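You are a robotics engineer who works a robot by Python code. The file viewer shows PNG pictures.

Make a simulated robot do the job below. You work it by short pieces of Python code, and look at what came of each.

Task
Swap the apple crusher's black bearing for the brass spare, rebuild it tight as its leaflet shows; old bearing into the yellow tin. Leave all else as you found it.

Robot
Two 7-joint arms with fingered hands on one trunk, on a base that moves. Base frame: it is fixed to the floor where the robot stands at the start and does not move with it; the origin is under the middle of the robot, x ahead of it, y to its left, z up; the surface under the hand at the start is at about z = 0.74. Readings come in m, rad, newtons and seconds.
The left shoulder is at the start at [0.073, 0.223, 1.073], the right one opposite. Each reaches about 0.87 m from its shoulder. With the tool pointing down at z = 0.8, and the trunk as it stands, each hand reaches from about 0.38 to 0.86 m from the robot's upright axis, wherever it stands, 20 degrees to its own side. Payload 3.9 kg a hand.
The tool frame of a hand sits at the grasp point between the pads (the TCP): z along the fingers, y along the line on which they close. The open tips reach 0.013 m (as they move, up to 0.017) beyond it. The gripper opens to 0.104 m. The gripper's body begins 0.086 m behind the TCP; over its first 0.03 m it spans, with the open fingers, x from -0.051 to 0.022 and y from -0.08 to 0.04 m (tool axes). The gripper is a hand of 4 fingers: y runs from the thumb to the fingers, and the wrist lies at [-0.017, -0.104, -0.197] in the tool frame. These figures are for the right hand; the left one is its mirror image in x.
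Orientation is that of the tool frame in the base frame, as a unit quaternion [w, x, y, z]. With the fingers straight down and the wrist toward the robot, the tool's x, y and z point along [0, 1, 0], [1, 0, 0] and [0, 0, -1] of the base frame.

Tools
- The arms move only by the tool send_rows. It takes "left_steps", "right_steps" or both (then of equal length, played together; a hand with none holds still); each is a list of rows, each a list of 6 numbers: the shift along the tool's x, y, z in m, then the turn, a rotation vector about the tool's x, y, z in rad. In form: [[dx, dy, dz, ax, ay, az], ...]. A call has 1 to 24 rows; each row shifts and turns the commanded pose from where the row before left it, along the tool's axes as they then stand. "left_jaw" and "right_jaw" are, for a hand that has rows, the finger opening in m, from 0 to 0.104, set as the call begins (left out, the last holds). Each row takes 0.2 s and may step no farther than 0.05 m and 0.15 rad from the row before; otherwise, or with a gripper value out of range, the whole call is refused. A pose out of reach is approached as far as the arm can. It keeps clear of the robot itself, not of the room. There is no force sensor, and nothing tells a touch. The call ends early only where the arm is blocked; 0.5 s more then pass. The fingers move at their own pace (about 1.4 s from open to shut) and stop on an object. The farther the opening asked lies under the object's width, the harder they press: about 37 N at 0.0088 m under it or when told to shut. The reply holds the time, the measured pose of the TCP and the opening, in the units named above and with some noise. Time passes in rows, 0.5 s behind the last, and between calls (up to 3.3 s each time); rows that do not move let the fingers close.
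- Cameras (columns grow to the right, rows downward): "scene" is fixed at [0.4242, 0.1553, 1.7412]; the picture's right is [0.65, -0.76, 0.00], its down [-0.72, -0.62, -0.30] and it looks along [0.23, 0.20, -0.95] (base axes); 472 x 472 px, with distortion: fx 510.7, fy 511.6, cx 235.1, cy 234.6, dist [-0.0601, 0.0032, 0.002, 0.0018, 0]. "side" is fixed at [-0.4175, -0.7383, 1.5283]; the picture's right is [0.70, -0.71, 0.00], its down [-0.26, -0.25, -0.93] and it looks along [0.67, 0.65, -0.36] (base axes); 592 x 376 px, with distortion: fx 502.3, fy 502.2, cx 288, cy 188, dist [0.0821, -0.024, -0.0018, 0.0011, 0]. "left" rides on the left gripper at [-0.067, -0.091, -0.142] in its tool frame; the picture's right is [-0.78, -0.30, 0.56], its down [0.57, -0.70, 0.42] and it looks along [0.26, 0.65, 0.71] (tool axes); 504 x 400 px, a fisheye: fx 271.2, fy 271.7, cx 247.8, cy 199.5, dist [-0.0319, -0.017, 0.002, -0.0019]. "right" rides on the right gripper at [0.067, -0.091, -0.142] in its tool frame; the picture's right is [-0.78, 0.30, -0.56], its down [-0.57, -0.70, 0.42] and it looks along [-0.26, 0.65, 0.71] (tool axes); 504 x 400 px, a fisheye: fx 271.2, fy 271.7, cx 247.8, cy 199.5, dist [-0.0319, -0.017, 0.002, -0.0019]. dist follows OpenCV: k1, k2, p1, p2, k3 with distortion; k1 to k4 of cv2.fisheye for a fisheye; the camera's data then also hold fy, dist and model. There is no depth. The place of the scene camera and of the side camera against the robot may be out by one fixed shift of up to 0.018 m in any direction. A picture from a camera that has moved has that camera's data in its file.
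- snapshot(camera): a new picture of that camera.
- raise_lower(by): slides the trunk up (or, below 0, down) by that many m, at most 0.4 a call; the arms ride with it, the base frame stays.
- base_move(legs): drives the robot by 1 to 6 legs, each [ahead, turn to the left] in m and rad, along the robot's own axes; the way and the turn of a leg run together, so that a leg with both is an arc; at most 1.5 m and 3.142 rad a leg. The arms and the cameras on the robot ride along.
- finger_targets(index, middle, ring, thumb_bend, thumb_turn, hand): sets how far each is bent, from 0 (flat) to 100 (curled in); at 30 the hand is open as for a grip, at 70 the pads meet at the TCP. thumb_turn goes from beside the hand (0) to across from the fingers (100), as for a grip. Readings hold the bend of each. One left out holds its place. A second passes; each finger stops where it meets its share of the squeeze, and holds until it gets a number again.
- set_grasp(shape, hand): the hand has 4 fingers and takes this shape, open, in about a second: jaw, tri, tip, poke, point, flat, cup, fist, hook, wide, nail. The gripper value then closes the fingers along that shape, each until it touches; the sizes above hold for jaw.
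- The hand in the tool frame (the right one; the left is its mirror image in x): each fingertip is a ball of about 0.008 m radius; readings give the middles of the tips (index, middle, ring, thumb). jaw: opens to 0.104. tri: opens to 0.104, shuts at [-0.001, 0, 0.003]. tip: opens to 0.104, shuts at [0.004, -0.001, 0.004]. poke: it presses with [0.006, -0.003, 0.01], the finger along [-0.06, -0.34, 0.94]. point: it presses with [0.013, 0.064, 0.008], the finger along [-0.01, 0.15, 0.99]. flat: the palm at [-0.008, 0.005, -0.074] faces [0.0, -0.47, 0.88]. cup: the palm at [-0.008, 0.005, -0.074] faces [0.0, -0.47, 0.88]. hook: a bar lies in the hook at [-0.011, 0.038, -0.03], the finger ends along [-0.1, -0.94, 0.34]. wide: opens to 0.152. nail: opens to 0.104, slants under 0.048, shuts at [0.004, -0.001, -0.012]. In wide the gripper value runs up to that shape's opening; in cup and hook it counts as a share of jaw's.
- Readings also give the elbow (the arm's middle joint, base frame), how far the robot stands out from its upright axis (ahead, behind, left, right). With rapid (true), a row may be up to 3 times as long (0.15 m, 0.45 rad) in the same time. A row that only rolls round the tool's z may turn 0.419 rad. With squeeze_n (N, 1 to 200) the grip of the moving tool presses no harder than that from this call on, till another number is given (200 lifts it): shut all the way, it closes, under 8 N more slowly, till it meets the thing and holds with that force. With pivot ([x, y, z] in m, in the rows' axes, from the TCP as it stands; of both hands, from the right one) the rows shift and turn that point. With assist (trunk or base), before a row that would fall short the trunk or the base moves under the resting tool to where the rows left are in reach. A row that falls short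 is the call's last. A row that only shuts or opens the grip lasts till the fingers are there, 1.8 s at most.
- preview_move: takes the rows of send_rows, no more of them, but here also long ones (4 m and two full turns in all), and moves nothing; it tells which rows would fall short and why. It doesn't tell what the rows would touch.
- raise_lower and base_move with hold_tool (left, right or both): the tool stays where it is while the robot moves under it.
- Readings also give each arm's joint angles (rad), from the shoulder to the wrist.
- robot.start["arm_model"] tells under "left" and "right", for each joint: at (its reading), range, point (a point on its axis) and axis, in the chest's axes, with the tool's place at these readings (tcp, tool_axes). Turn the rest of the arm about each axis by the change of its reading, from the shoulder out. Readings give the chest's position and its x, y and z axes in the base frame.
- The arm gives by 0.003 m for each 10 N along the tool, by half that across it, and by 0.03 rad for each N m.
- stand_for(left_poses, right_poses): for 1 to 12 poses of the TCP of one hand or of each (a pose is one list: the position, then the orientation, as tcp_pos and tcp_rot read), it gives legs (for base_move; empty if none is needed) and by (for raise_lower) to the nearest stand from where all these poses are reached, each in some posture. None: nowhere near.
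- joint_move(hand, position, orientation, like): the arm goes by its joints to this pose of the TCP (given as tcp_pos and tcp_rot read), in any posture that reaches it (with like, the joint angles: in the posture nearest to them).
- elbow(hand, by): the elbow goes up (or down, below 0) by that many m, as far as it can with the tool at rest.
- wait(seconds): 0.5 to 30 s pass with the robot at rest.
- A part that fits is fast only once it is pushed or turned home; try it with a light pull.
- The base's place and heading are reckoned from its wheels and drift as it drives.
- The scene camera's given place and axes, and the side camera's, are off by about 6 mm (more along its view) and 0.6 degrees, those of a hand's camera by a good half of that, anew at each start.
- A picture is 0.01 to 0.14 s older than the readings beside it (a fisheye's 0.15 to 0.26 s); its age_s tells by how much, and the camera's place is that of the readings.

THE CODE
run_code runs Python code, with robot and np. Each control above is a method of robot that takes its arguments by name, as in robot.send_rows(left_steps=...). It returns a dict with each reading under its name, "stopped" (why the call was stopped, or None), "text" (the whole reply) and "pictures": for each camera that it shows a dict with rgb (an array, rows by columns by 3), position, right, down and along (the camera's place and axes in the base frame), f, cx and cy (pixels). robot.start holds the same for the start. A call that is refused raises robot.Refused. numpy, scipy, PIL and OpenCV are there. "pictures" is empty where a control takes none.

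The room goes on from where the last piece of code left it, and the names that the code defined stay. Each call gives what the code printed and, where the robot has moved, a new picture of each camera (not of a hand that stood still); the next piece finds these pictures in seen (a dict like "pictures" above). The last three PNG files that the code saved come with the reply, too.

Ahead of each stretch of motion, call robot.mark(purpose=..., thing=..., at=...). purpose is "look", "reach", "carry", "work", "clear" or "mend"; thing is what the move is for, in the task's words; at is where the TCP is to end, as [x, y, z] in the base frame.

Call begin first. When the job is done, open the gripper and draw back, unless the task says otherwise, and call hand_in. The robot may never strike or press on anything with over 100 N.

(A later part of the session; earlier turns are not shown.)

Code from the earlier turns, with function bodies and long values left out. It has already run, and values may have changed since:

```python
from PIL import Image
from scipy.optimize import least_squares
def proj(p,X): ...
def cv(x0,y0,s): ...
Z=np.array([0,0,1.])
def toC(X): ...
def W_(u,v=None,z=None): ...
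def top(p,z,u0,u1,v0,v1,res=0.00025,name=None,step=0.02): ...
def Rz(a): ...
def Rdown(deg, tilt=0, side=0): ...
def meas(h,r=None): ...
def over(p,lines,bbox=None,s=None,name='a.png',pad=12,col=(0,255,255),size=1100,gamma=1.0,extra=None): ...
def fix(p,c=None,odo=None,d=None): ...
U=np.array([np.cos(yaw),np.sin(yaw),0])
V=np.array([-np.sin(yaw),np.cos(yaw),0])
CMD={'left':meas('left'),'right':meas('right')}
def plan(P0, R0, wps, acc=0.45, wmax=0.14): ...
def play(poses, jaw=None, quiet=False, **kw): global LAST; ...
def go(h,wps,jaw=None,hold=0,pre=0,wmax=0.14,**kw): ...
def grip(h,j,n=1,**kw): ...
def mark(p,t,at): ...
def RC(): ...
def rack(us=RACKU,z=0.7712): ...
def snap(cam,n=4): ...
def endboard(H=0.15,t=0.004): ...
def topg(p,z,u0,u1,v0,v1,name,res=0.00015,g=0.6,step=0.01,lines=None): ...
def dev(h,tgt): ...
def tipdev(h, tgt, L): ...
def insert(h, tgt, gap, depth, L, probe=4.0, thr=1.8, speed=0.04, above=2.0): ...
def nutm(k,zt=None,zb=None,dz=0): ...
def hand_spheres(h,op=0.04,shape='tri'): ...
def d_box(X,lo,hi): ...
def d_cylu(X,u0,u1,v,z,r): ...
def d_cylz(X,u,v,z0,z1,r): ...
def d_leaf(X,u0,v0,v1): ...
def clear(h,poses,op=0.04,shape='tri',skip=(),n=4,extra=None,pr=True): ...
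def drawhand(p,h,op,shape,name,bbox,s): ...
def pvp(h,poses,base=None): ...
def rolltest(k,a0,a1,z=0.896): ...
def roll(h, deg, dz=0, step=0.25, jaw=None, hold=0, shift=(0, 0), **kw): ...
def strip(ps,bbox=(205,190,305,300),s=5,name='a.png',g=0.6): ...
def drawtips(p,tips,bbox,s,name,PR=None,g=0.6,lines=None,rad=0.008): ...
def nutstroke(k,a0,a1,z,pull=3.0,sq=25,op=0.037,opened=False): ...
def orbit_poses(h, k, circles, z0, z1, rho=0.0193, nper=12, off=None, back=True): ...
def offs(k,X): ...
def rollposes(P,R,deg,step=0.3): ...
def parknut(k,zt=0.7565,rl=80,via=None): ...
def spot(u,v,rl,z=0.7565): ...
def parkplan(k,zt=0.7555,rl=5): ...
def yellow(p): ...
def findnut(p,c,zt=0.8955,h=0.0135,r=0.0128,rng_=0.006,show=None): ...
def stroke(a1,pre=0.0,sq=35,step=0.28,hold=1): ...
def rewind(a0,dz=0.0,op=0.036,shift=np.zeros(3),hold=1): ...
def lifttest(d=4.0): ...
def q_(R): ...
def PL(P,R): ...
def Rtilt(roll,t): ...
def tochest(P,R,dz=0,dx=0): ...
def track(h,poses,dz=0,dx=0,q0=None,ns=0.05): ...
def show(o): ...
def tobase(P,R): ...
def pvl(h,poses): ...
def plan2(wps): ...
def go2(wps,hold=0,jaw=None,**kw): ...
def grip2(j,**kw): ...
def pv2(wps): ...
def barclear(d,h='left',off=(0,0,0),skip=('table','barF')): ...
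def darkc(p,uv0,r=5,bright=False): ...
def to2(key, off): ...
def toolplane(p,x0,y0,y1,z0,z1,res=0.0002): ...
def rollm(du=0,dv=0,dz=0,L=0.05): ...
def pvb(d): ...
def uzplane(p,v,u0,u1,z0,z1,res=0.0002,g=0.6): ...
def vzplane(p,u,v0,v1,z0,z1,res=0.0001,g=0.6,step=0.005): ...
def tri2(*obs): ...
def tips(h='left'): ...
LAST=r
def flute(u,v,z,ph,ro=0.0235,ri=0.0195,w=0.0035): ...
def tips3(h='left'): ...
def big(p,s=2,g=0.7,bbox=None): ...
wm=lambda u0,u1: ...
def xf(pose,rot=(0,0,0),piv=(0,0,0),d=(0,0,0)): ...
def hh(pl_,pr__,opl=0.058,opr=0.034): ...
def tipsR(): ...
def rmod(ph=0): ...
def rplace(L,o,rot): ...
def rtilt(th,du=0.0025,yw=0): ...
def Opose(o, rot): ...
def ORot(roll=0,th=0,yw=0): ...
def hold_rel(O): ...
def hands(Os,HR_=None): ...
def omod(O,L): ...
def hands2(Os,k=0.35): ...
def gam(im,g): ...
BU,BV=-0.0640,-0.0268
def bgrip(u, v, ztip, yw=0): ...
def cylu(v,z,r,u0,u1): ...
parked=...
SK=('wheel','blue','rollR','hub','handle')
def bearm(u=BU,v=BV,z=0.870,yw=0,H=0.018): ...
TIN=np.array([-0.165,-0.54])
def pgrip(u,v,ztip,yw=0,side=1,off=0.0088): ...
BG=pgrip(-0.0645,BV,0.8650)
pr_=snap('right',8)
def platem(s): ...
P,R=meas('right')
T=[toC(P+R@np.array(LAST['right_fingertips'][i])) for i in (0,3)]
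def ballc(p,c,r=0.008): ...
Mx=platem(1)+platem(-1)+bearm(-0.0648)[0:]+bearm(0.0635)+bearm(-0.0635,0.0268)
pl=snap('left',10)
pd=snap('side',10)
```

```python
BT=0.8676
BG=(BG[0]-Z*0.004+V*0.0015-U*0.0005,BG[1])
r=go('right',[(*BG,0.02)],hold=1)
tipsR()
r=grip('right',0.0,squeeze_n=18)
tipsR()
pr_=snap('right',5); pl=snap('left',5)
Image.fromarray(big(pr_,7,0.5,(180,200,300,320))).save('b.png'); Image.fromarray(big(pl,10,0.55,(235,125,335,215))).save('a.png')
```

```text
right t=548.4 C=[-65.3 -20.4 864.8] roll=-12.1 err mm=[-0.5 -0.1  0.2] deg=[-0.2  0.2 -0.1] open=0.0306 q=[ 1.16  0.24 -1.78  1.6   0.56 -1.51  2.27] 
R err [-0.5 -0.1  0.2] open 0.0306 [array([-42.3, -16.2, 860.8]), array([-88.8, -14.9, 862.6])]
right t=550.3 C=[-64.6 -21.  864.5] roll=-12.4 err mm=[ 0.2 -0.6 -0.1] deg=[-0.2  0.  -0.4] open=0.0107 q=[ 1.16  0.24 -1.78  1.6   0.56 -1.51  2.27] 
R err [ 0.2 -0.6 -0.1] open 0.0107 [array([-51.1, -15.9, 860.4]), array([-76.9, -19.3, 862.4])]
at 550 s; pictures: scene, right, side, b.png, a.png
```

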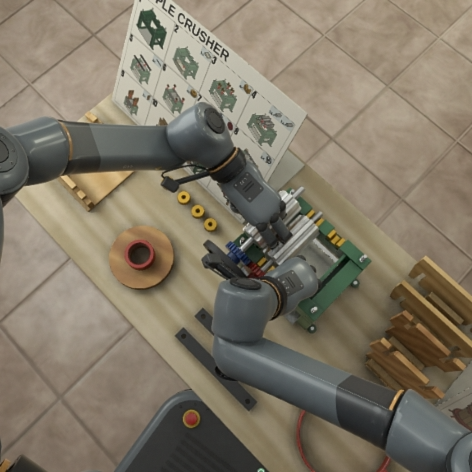

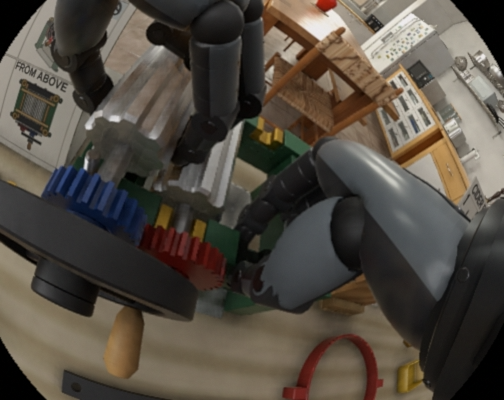

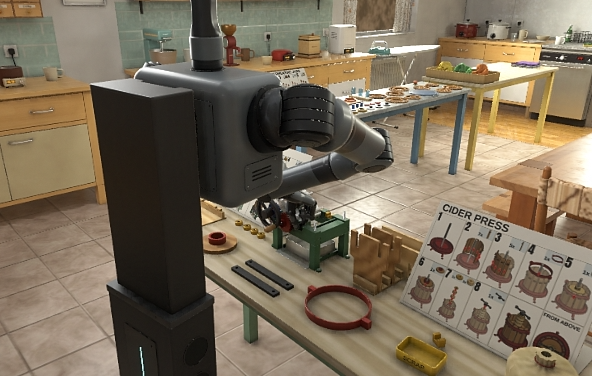

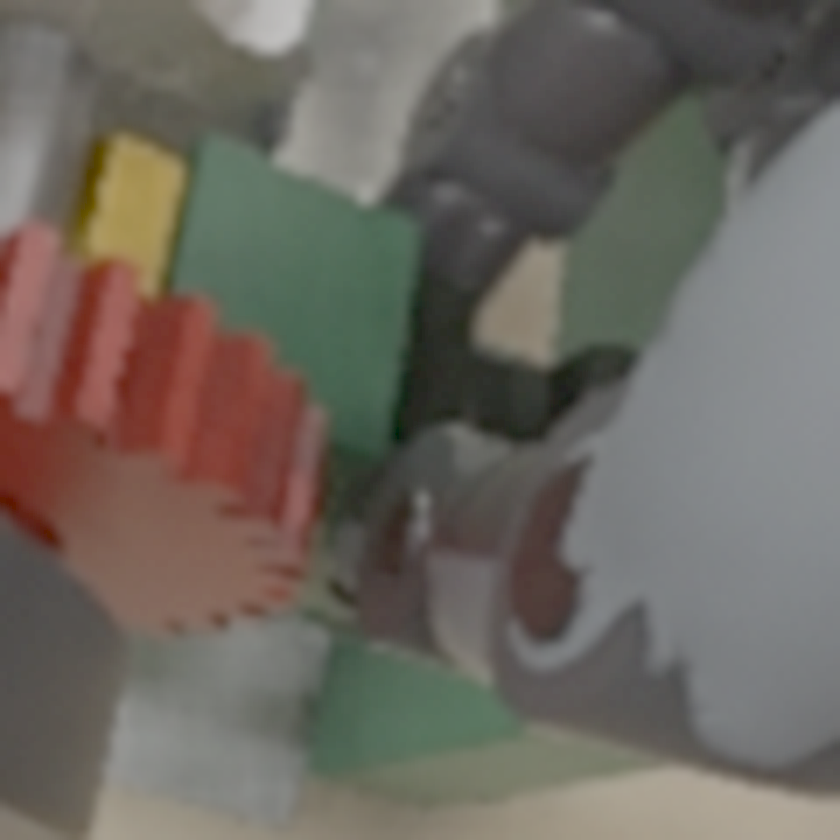

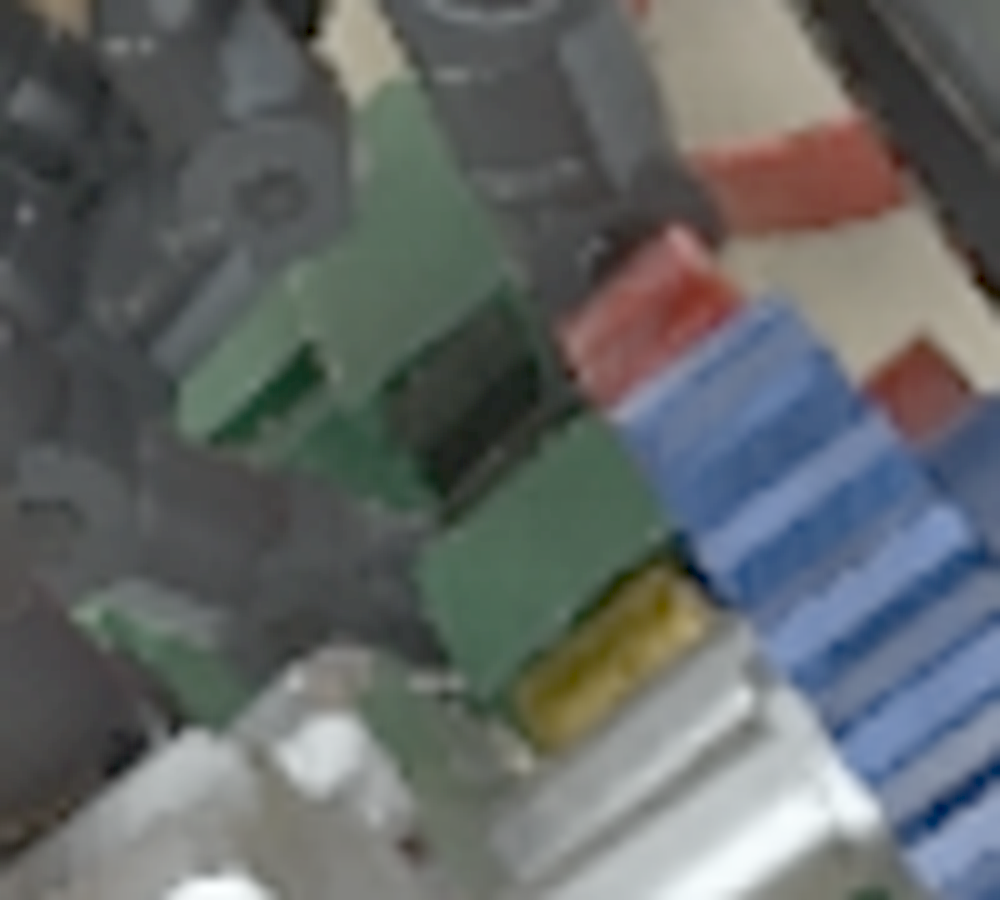

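```python
mark('carry','black bearing',W_(*TIN,0.775))
P,R=CMD['right']; BG_black=CMD['right']
r=go('right',[(P+Z*0.012,None,0.02,0.004),(P+Z*0.036,None,0.05,0.004)],hold=1)
tipsR()
pr_=snap('right',5); pl=snap('left',5); pd=snap('side',5)
Mb=bearm(-0.064,BV,BT+0.036,H=0.021)
_=over(pr_,Mb,name='b.png',gamma=0.5,pad=55,extra=platem(-1)); _=over(pl,Mb,name='a.png',gamma=0.5,pad=45,extra=platem(-1)); _=over(pd,Mb,name='c.png',gamma=0.5,pad=25,extra=platem(-1))
```

```text
right t=551.9 C=[-65.1 -20.8 900.3] roll=-12.1 err mm=[-0.3 -0.5 -0.3] deg=[-0.2  0.2 -0.1] open=0.0099 q=[ 1.19  0.28 -1.73  1.69  0.59 -1.57  2.25] 
R err [-0.3 -0.5 -0.3] open 0.0099 [array([-52. , -15. , 896.6]), array([-78.7, -20.5, 897.9])]
b.png right cv(161,181,6)
a.png left cv(204,84,8)
c.png side cv(270,186,18)
at 552 s; pictures: scene, right, side, b.png, a.png, c.png
```

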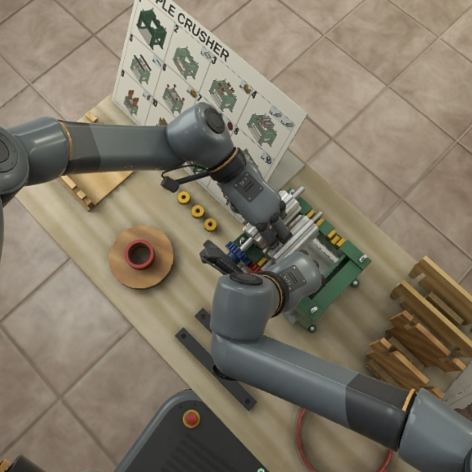

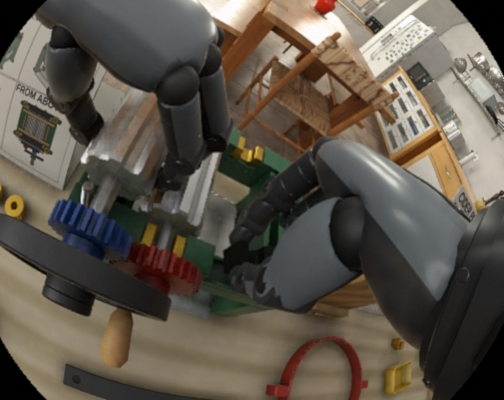

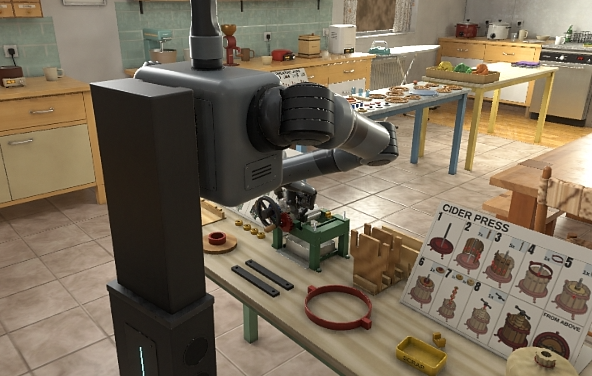

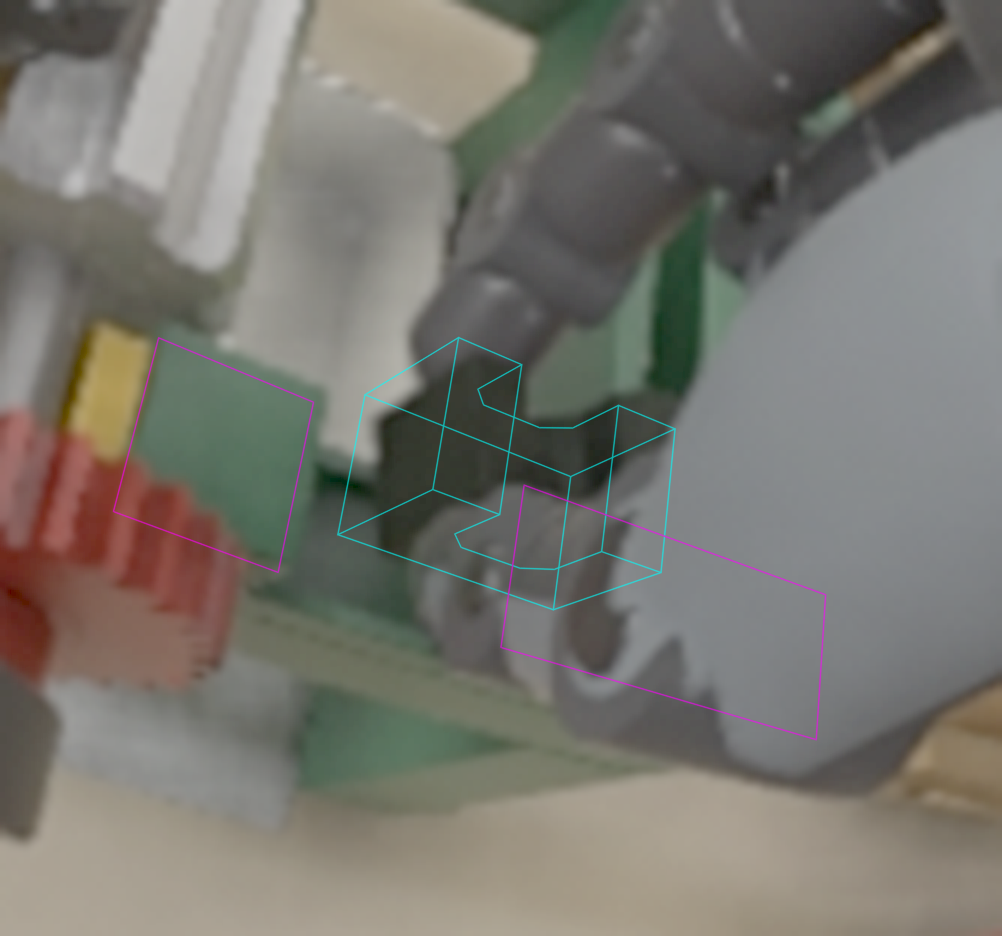

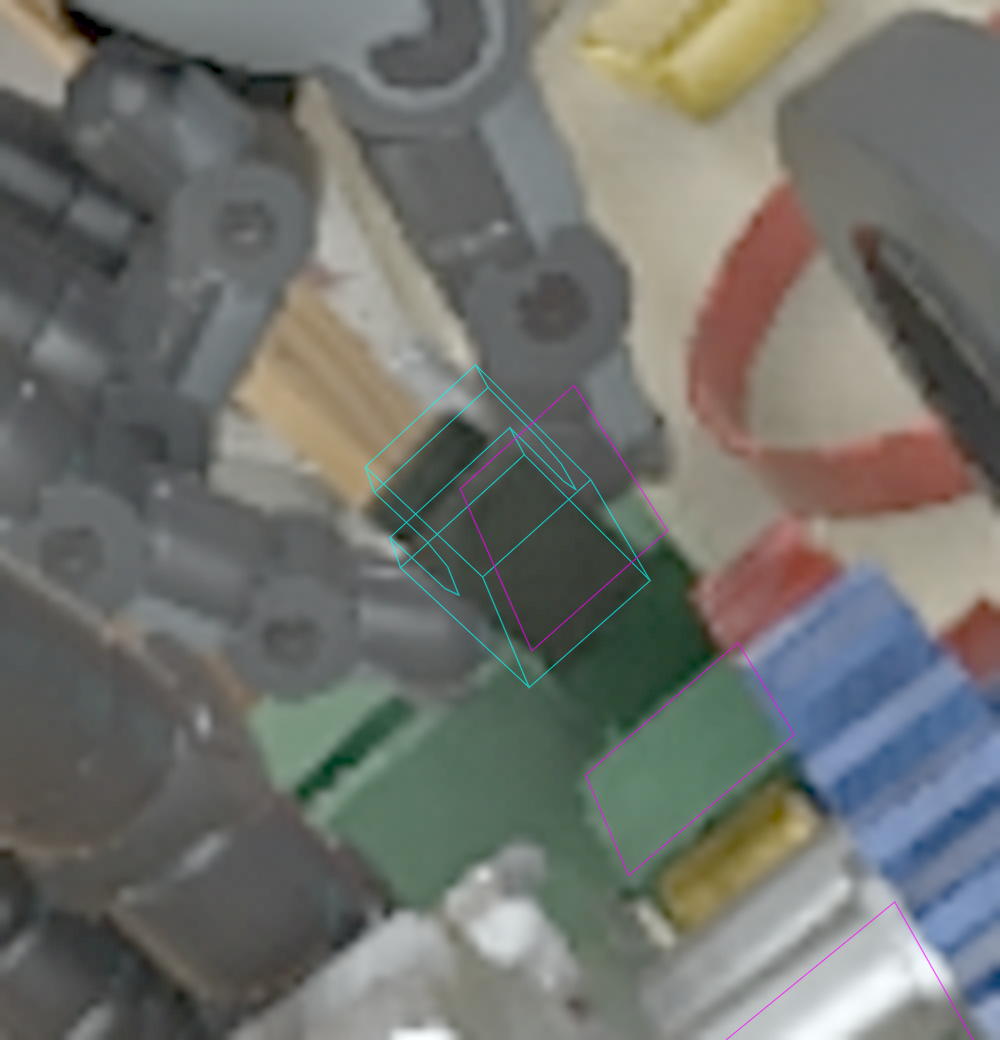

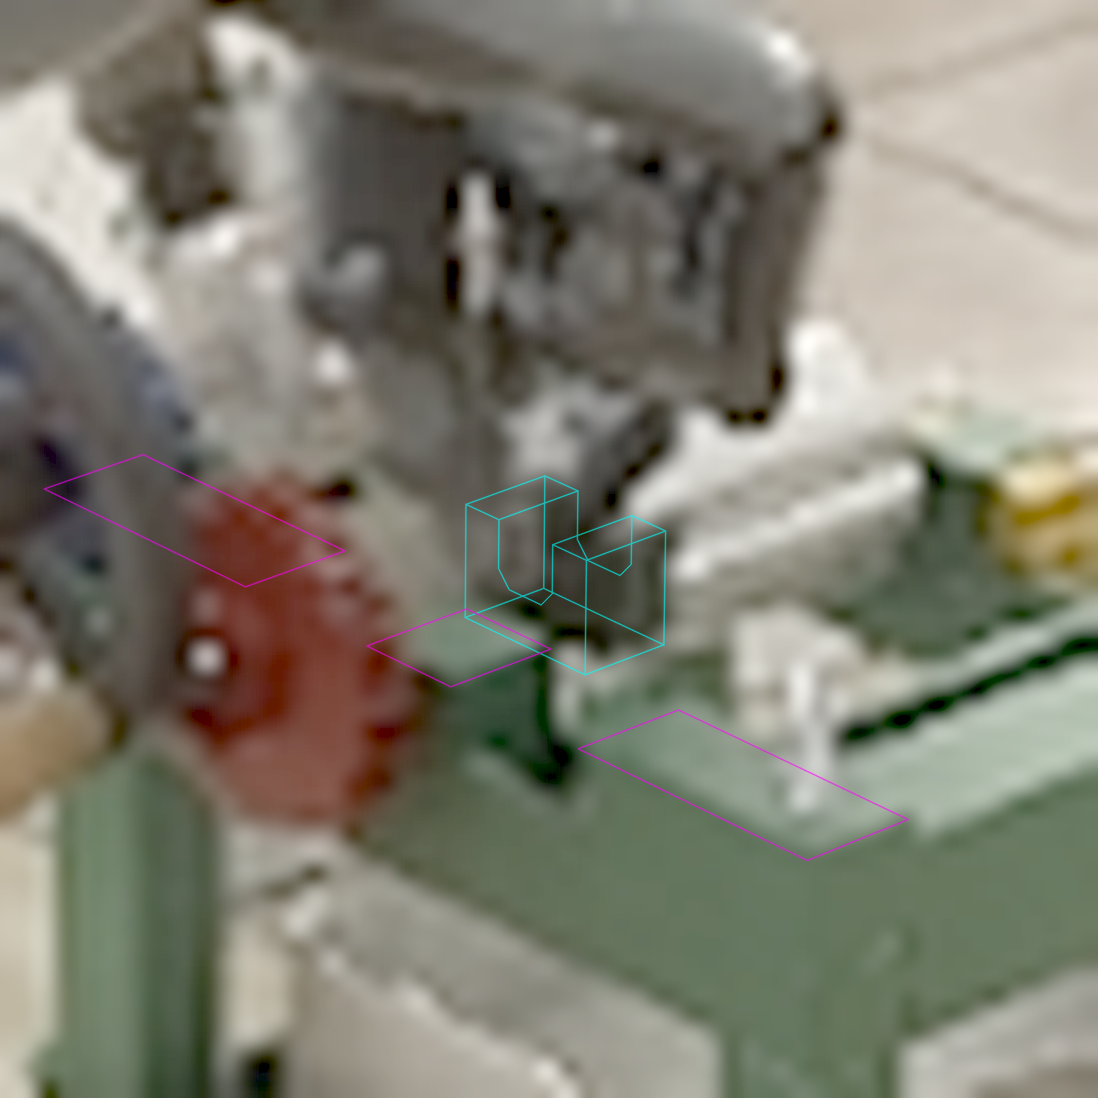

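```python
P,R=CMD['right']; HB=(R.T@(W_(-0.064,BV,BT+0.036-0.002)-P), R.T@RC())   # bearing top-centre in the hand
Rt=Rdown(-38)
Pt=W_(TIN[0],TIN[1],0.825)-Rt@HB[0]
ps_=plan(P,R,[(P+Z*0.035-U*0.02,None,0.15,0.025),(W_(-0.15,-0.17,0.945),Rdown(-18),0.23,0.06),(W_(-0.165,-0.47,0.90),Rdown(-36),0.23,0.06),(Pt,Rt,0.15,0.02)])
clear('right',ps_,0.012,skip=SK,extra=parked,n=5)
_=pvb({'right':ps_+[(Pt-Z*0.06,Rt)]})
```

```text
clear: red 22mm(row 0, z3) | rollL 26mm(row 0, z4) | frame 35mm(row 0, z4) | pwheel 35mm(row 0, z-14) | proll 59mm(row 0, z4)
17 rows: every row is in reach
right
at 552 s; pictures: scene, side
```

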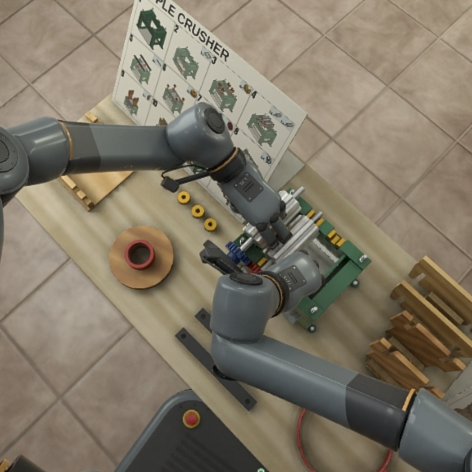

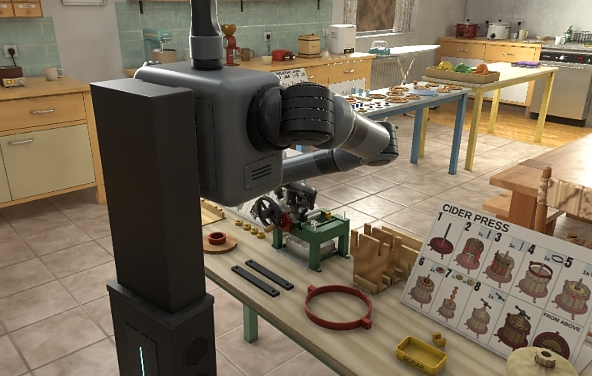

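```python
PD_before=snap('side',6)
r=play({'right':ps_+ps_[-1:]})
tipsR()
pr_=snap('right',6); PT1=pr_; pd=snap('side',6); ps=snap('scene',8); PS_pocket=ps; pl=snap('left',6); PL_pocket=pl
Image.fromarray(big(pr_,2.3,0.7)).save('a.png')
Image.fromarray(big(pd,8,0.7,(370,270,490,376))).save('b.png')
Image.fromarray(gam(top(ps,0.856,-0.09,-0.035,-0.06,0.02,res=0.0001,step=0.01),0.6)).save('c.png')
```

```text
right t=555.8 C=[-162.8 -534.1  823.3] roll=-38.0 err mm=[ 0.1 -0.3 -0.7] deg=[-0.3  0.1 -0. ] open=0.0107 q=[-0.15  1.56 -1.14  2.18 -0.21 -1.08  2.42] 
R err [ 0.1 -0.3 -0.7] open 0.0107 [array([-148.4, -534.7,  819.7]), array([-174.3, -526.3,  821.1])]
at 556 s; pictures: scene, right, side, a.png, b.png, c.png
```

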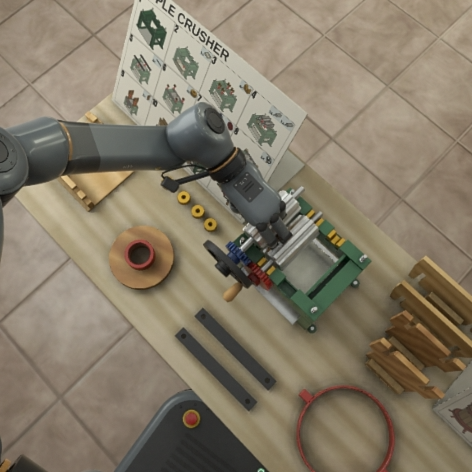

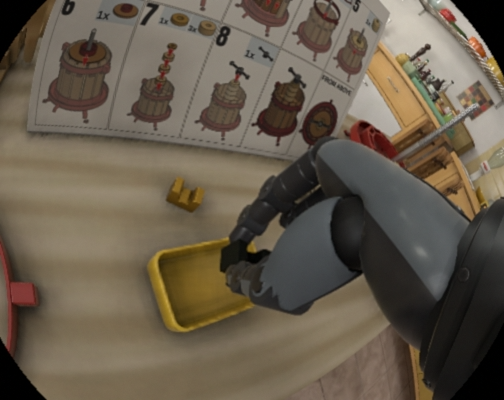

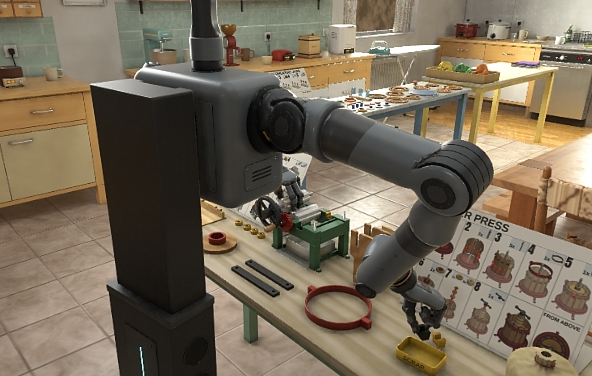

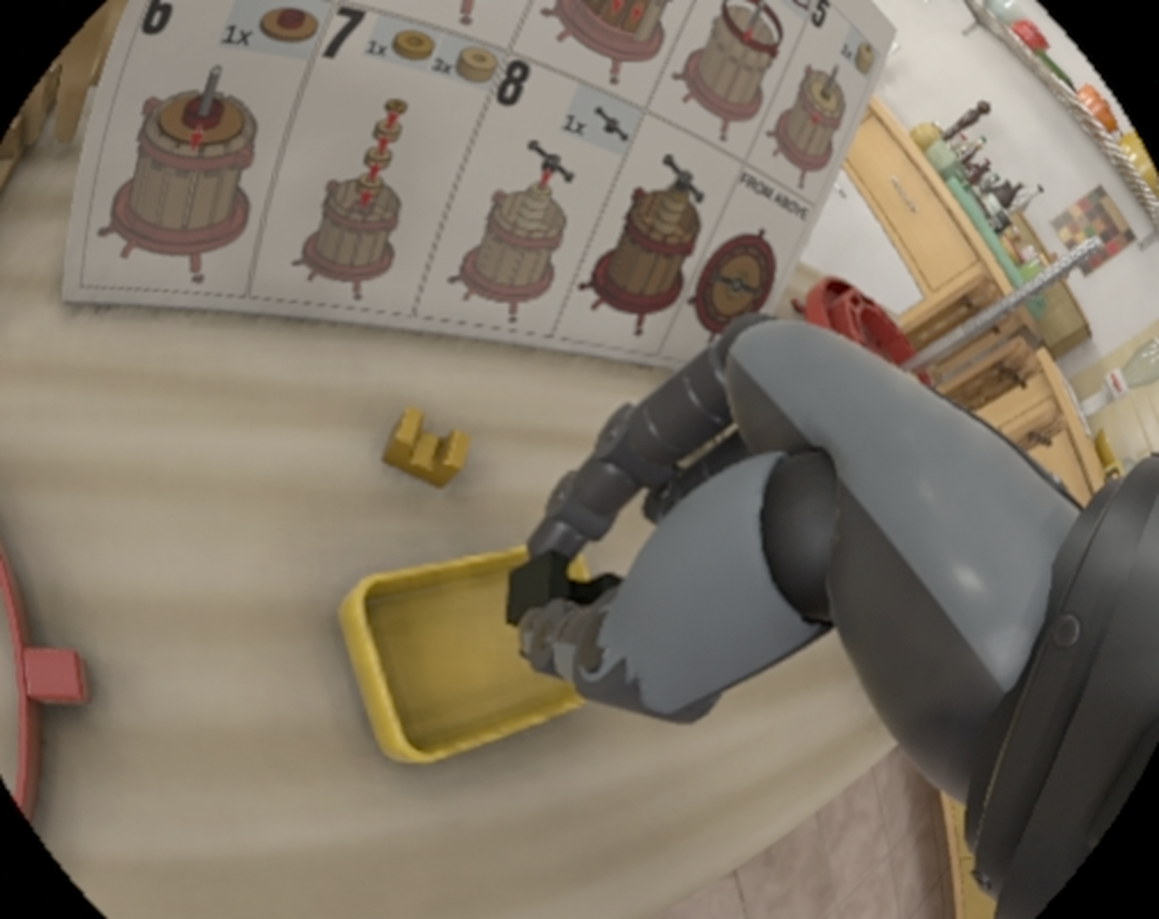

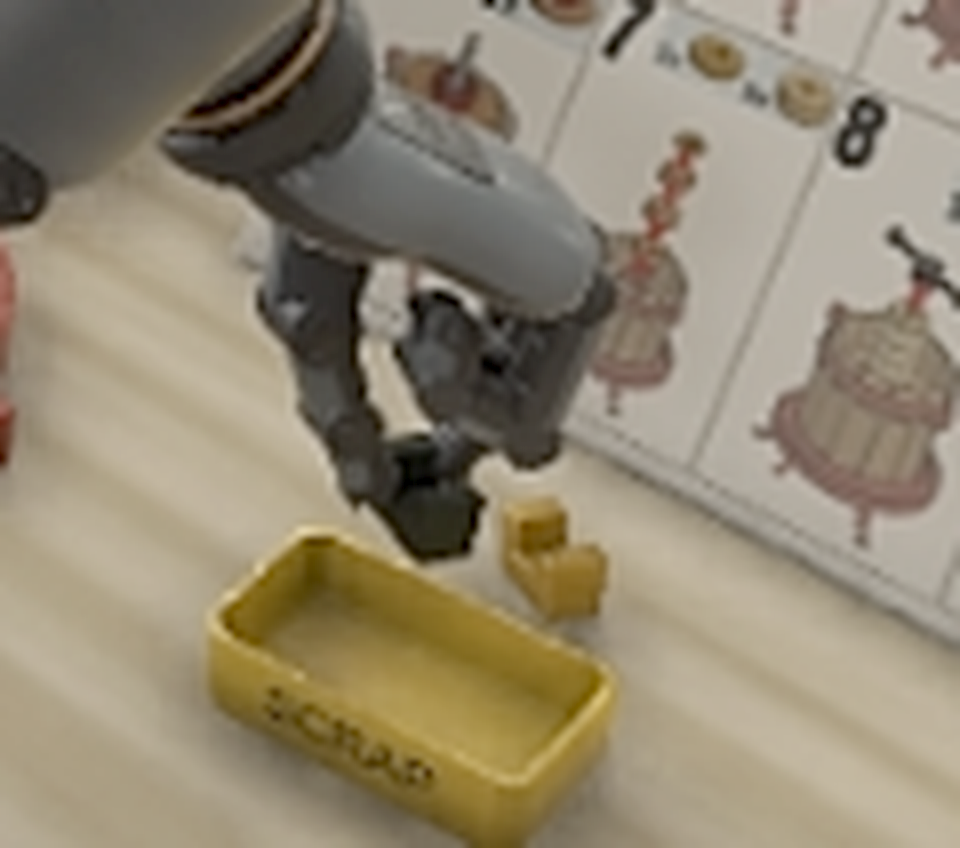

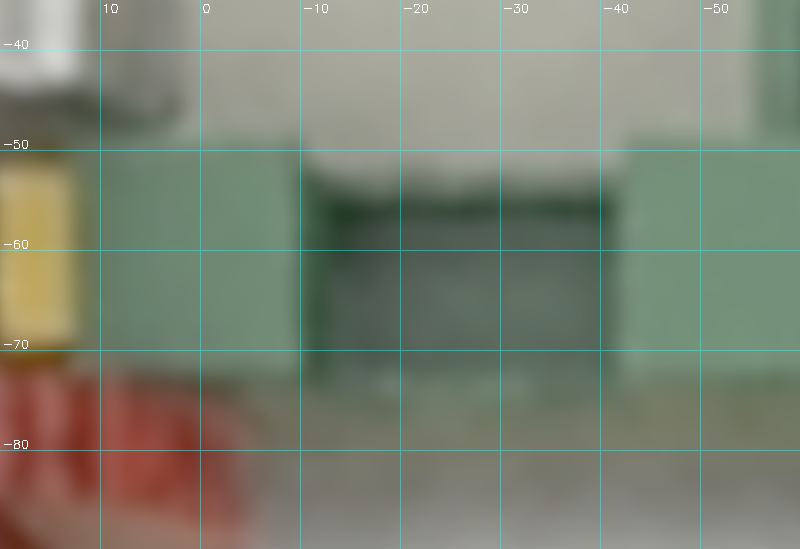

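```python
Image.fromarray(np.hstack([big(PT1,14,0.55,(160,170,212,220)),big(PD_before,20,0.6,(422,323,457,358))])).save('a.png')
Image.fromarray(gam(top(PT1,0.770,-0.22,-0.11,-0.61,-0.47,res=0.00015,step=0.01),0.7)).save('b.png')
Image.fromarray(gam(top(PD_before,0.770,-0.22,-0.11,-0.61,-0.47,res=0.00015,step=0.01),0.7)).save('c.png')
```

```text
at 556 s; pictures: a.png, b.png, c.png
```

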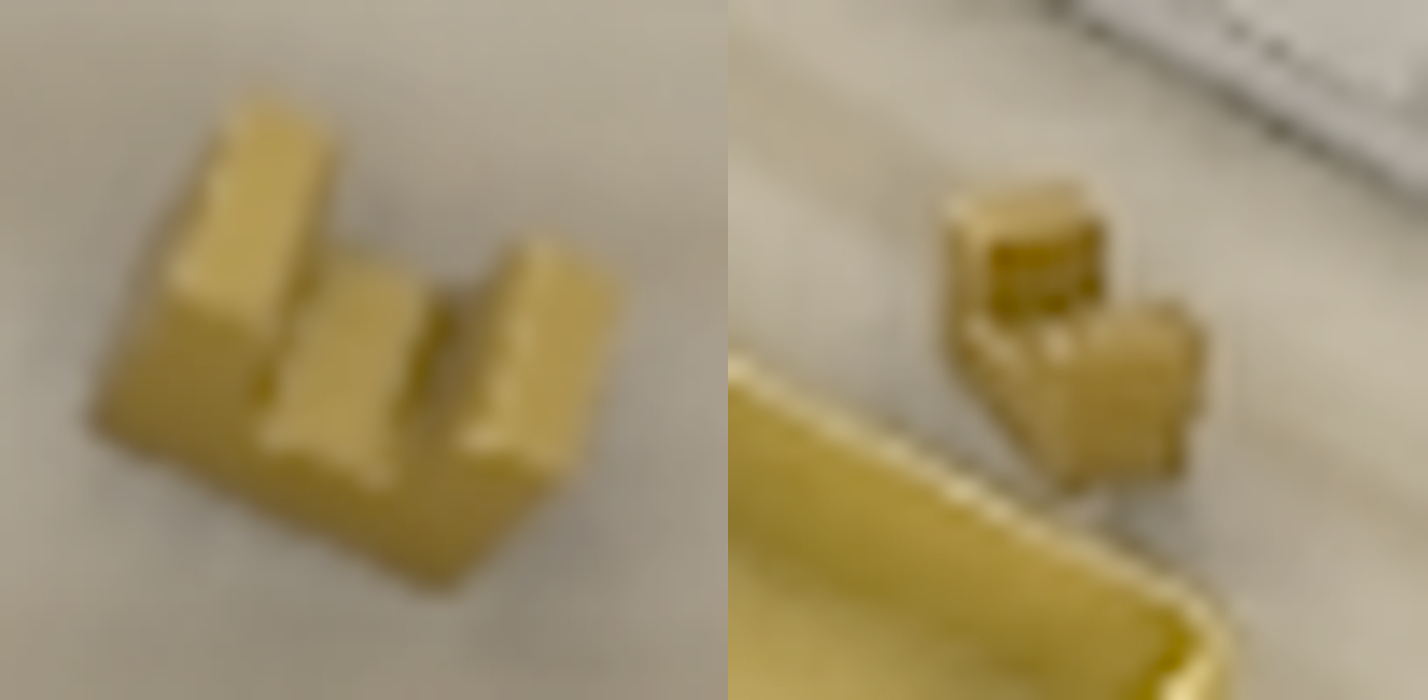

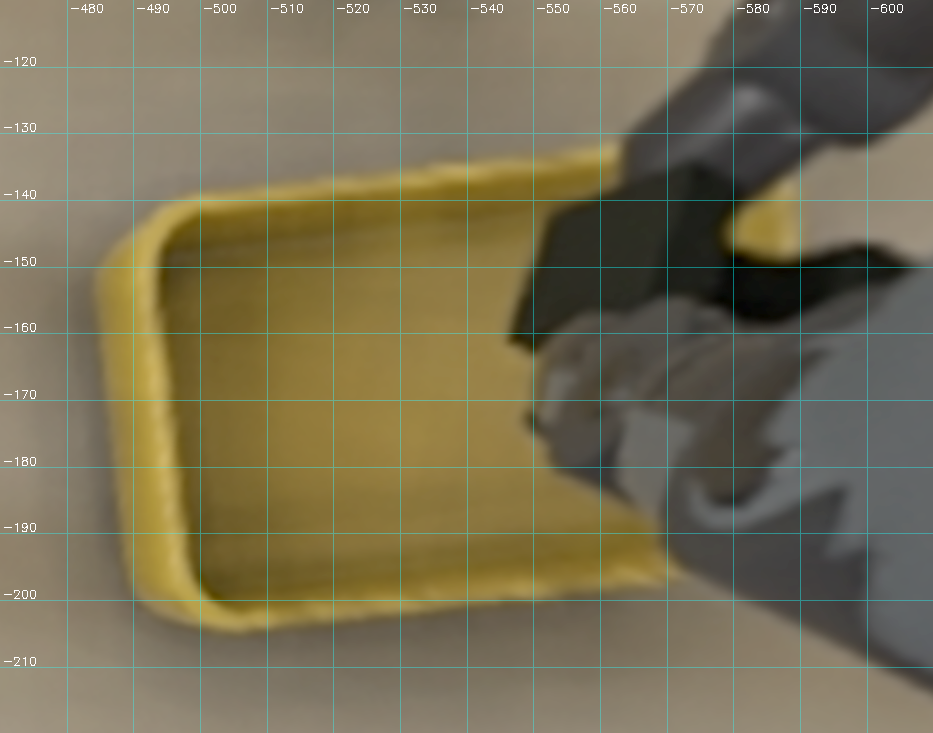

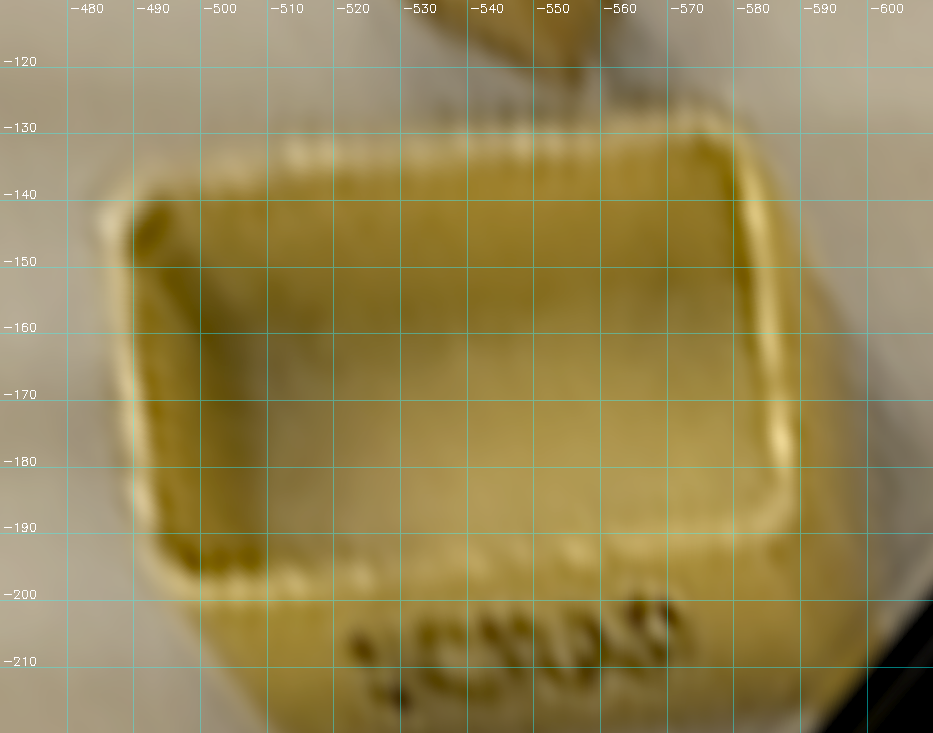

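```python
P,R=CMD['right']; Pt2=W_(toC(P)[0]-0.005,toC(P)[1],0.7675)
r=go('right',[(Pt2+Z*0.012,None,0.09,0.005),(Pt2,None,0.025)],hold=1)
tipsR()
pr_=snap('right',6); PT2=pr_; pd=snap('side',6)
Image.fromarray(big(pr_,4,0.6,(120,110,370,340))).save('a.png')
Image.fromarray(big(pd,8,0.7,(370,270,490,376))).save('b.png')
```

```text
right t=557.2 C=[-168.5 -533.9  767.1] roll=-37.9 err mm=[-0.6 -0.1 -0.4] deg=[-0.3  0.1  0.1] open=0.0107 q=[-0.12  1.37 -1.2   1.97 -0.28 -1.04  2.43] 
R err [-0.6 -0.1 -0.4] open 0.0107 [array([-154.2, -534.4,  763.5]), array([-180. , -526.1,  764.9])]
at 557 s; pictures: scene, right, side, a.png, b.png
```

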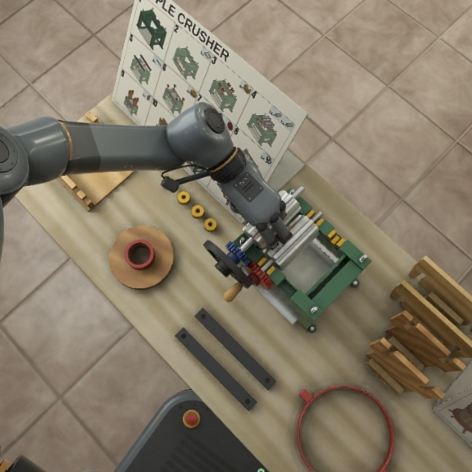

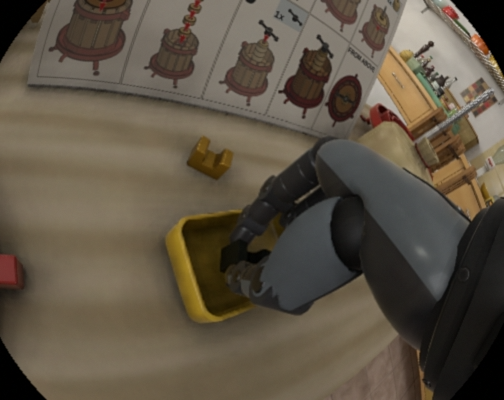

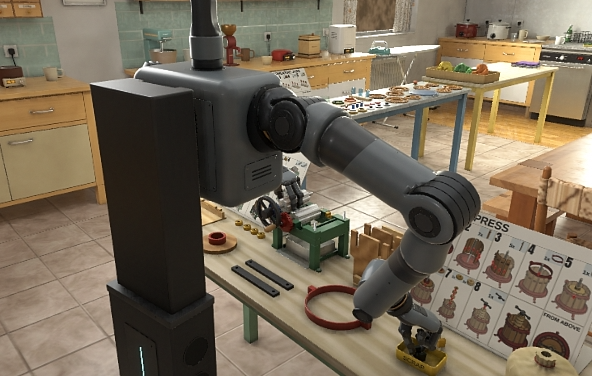

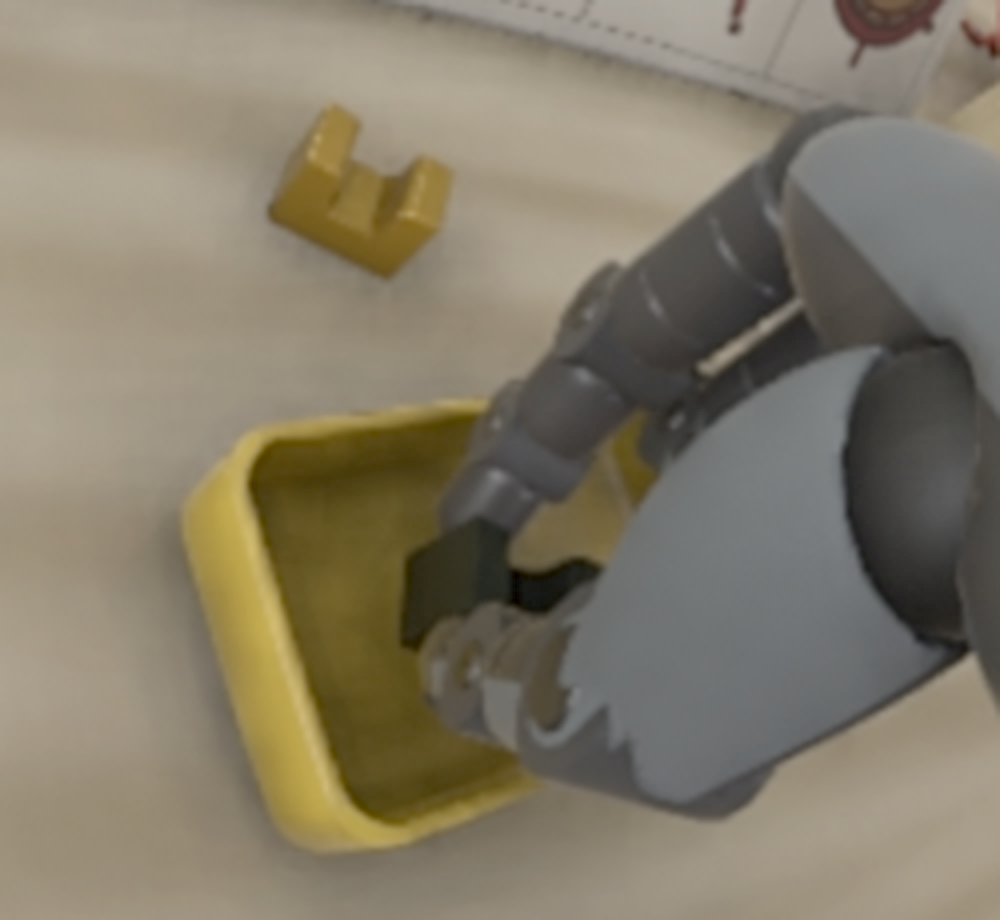

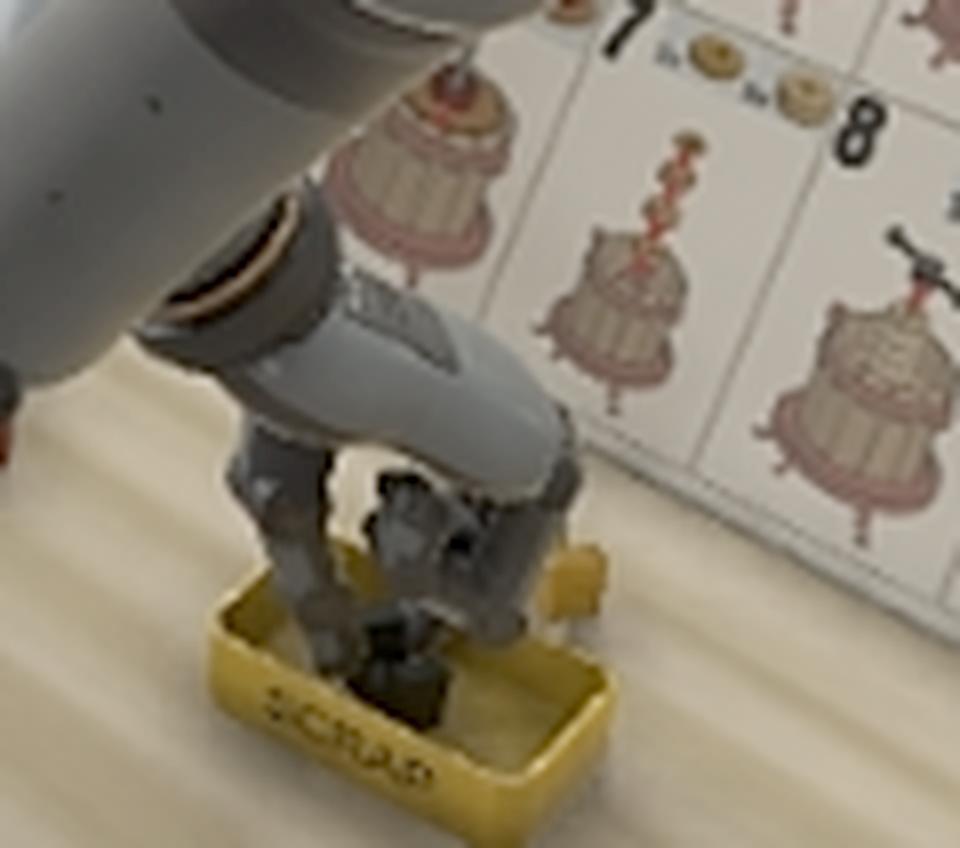

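```python
Image.fromarray(np.hstack([big(PT1,14,0.55,(160,170,212,220)),big(PT2,12.5,0.55,(180,130,240,186))])).save('a.png')
```

```text
at 557 s; pictures: a.png
```

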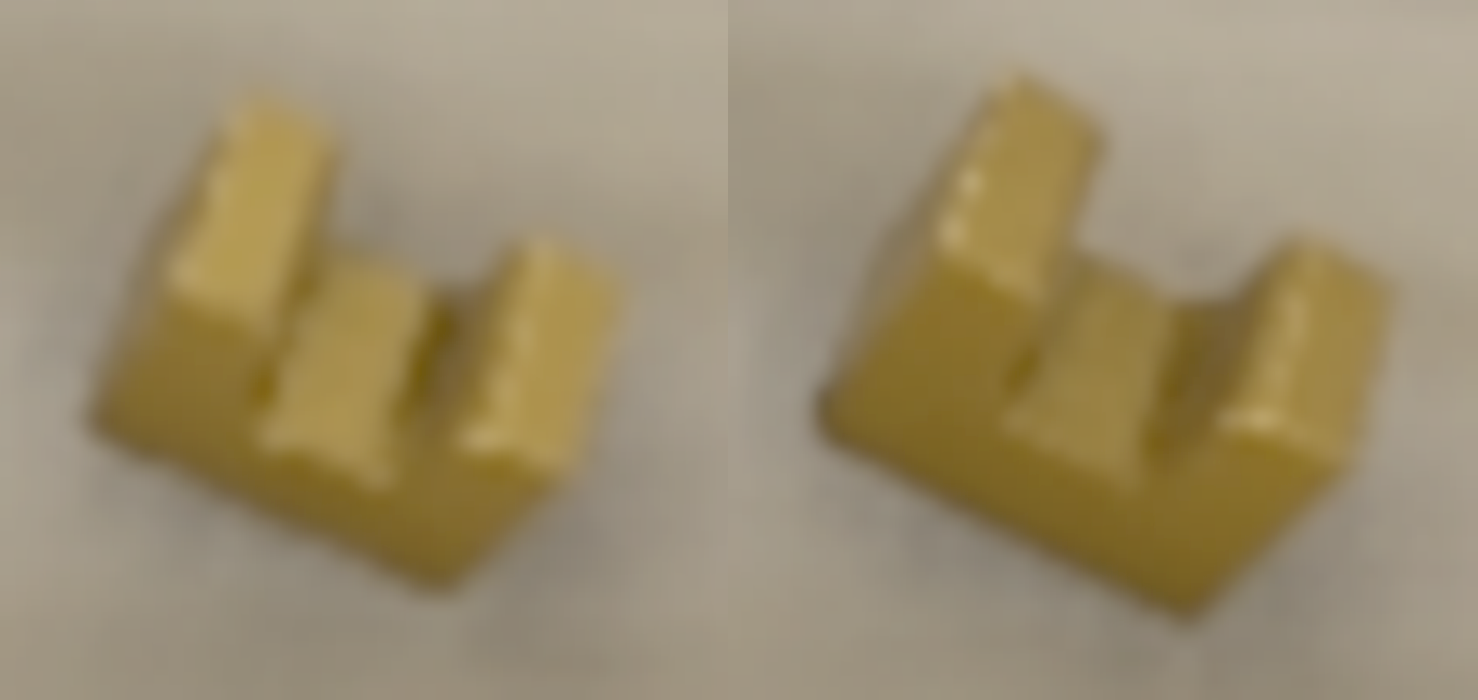

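```python
c1=cv(160,170,14); c2_=cv(180,130,12.5); c2=lambda x,y: c2_(x-728,y)
obs1=[(248,85),(340,130),(165,283),(265,333),(530,230),(628,275),(458,438),(566,480),(85,422),(445,602),(255,440),(388,492)]
obs2=[(1013,65),(1108,130),(935,248),(1037,303),(1298,226),(1395,280),(1230,418),(1345,470),(812,422),(1190,630),(1003,425),(1137,492)]
def spts(W,T,H,n,D,nf):
    return np.array([(T/2,W/2,0),(T/2,n/2,0),(-T/2,W/2,0),(-T/2,n/2,0),(T/2,-n/2,0),(T/2,-W/2,0),(-T/2,-n/2,0),(-T/2,-W/2,0),(-T/2,W/2,-H),(-T/2,-W/2,-H),(-T/2,nf/2,-D),(-T/2,-nf/2,-D)])
q1,q2=fix(PT1),fix(PT2)
def f(x):
    X=W_(x[:3]+spts(*x[4:10])@Rz(x[3]).T)
    r1=proj(q1,X+W_(x[10:13])-W_(np.zeros(3)))-np.array([c1(*o) for o in obs1]); r2=proj(q2,X)-np.array([c2(*o) for o in obs2])
    return np.r_[r1.ravel()/0.4,r2.ravel()/0.4,x[10:13]/0.0008]
s=least_squares(f,[-0.085,-0.532,0.765,-0.45,0.03,0.018,0.02,0.013,0.011,0.011,0,0,0],x_scale=0.01)
sd=np.sqrt(np.diag(np.linalg.inv(s.jac.T@s.jac)))
print((s.x*1000).round(1),np.degrees(s.x[3]).round(1)); print((sd*1000).round(1)); print(np.abs(s.fun*0.4).max())
SP=s.x.copy()
```

```text
[ -79.2 -537.8  758.2 -465.5   30.    18.    20.1   14.8   10.8   10.    -0.5   -0.4    0.1] -26.7
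[2.4 2.3 3.1 6.  0.6 0.4 0.5 0.4 0.4 0.4 0.6 0.5 0.8]
1.0299512679075349
at 557 s; pictures: none, as the robot has not moved
```

```python
P,R=CMD['right']
r=play({'right':[(P-Z*d,R) for d in (0.002,0.004,0.006,0.006)]})
tipsR()
pr_=snap('right',6); PT3=pr_
strip([PT2,PT3],(205,220,285,300),8,'a.png',0.45)
```

```text
right t=558.1 C=[-168.3 -535.6  762.6] roll=-38.0 err mm=[-0.4 -1.8  1.1] deg=[-0.3  0.1 -0. ] open=0.0108 q=[-0.12  1.36 -1.2   1.95 -0.29 -1.04  2.43] 
R err [-0.4 -1.8  1.1] open 0.0108 [array([-153.9, -536.1,  759. ]), array([-179.8, -527.8,  760.4])]
at 558 s; pictures: scene, right, side, a.png
```

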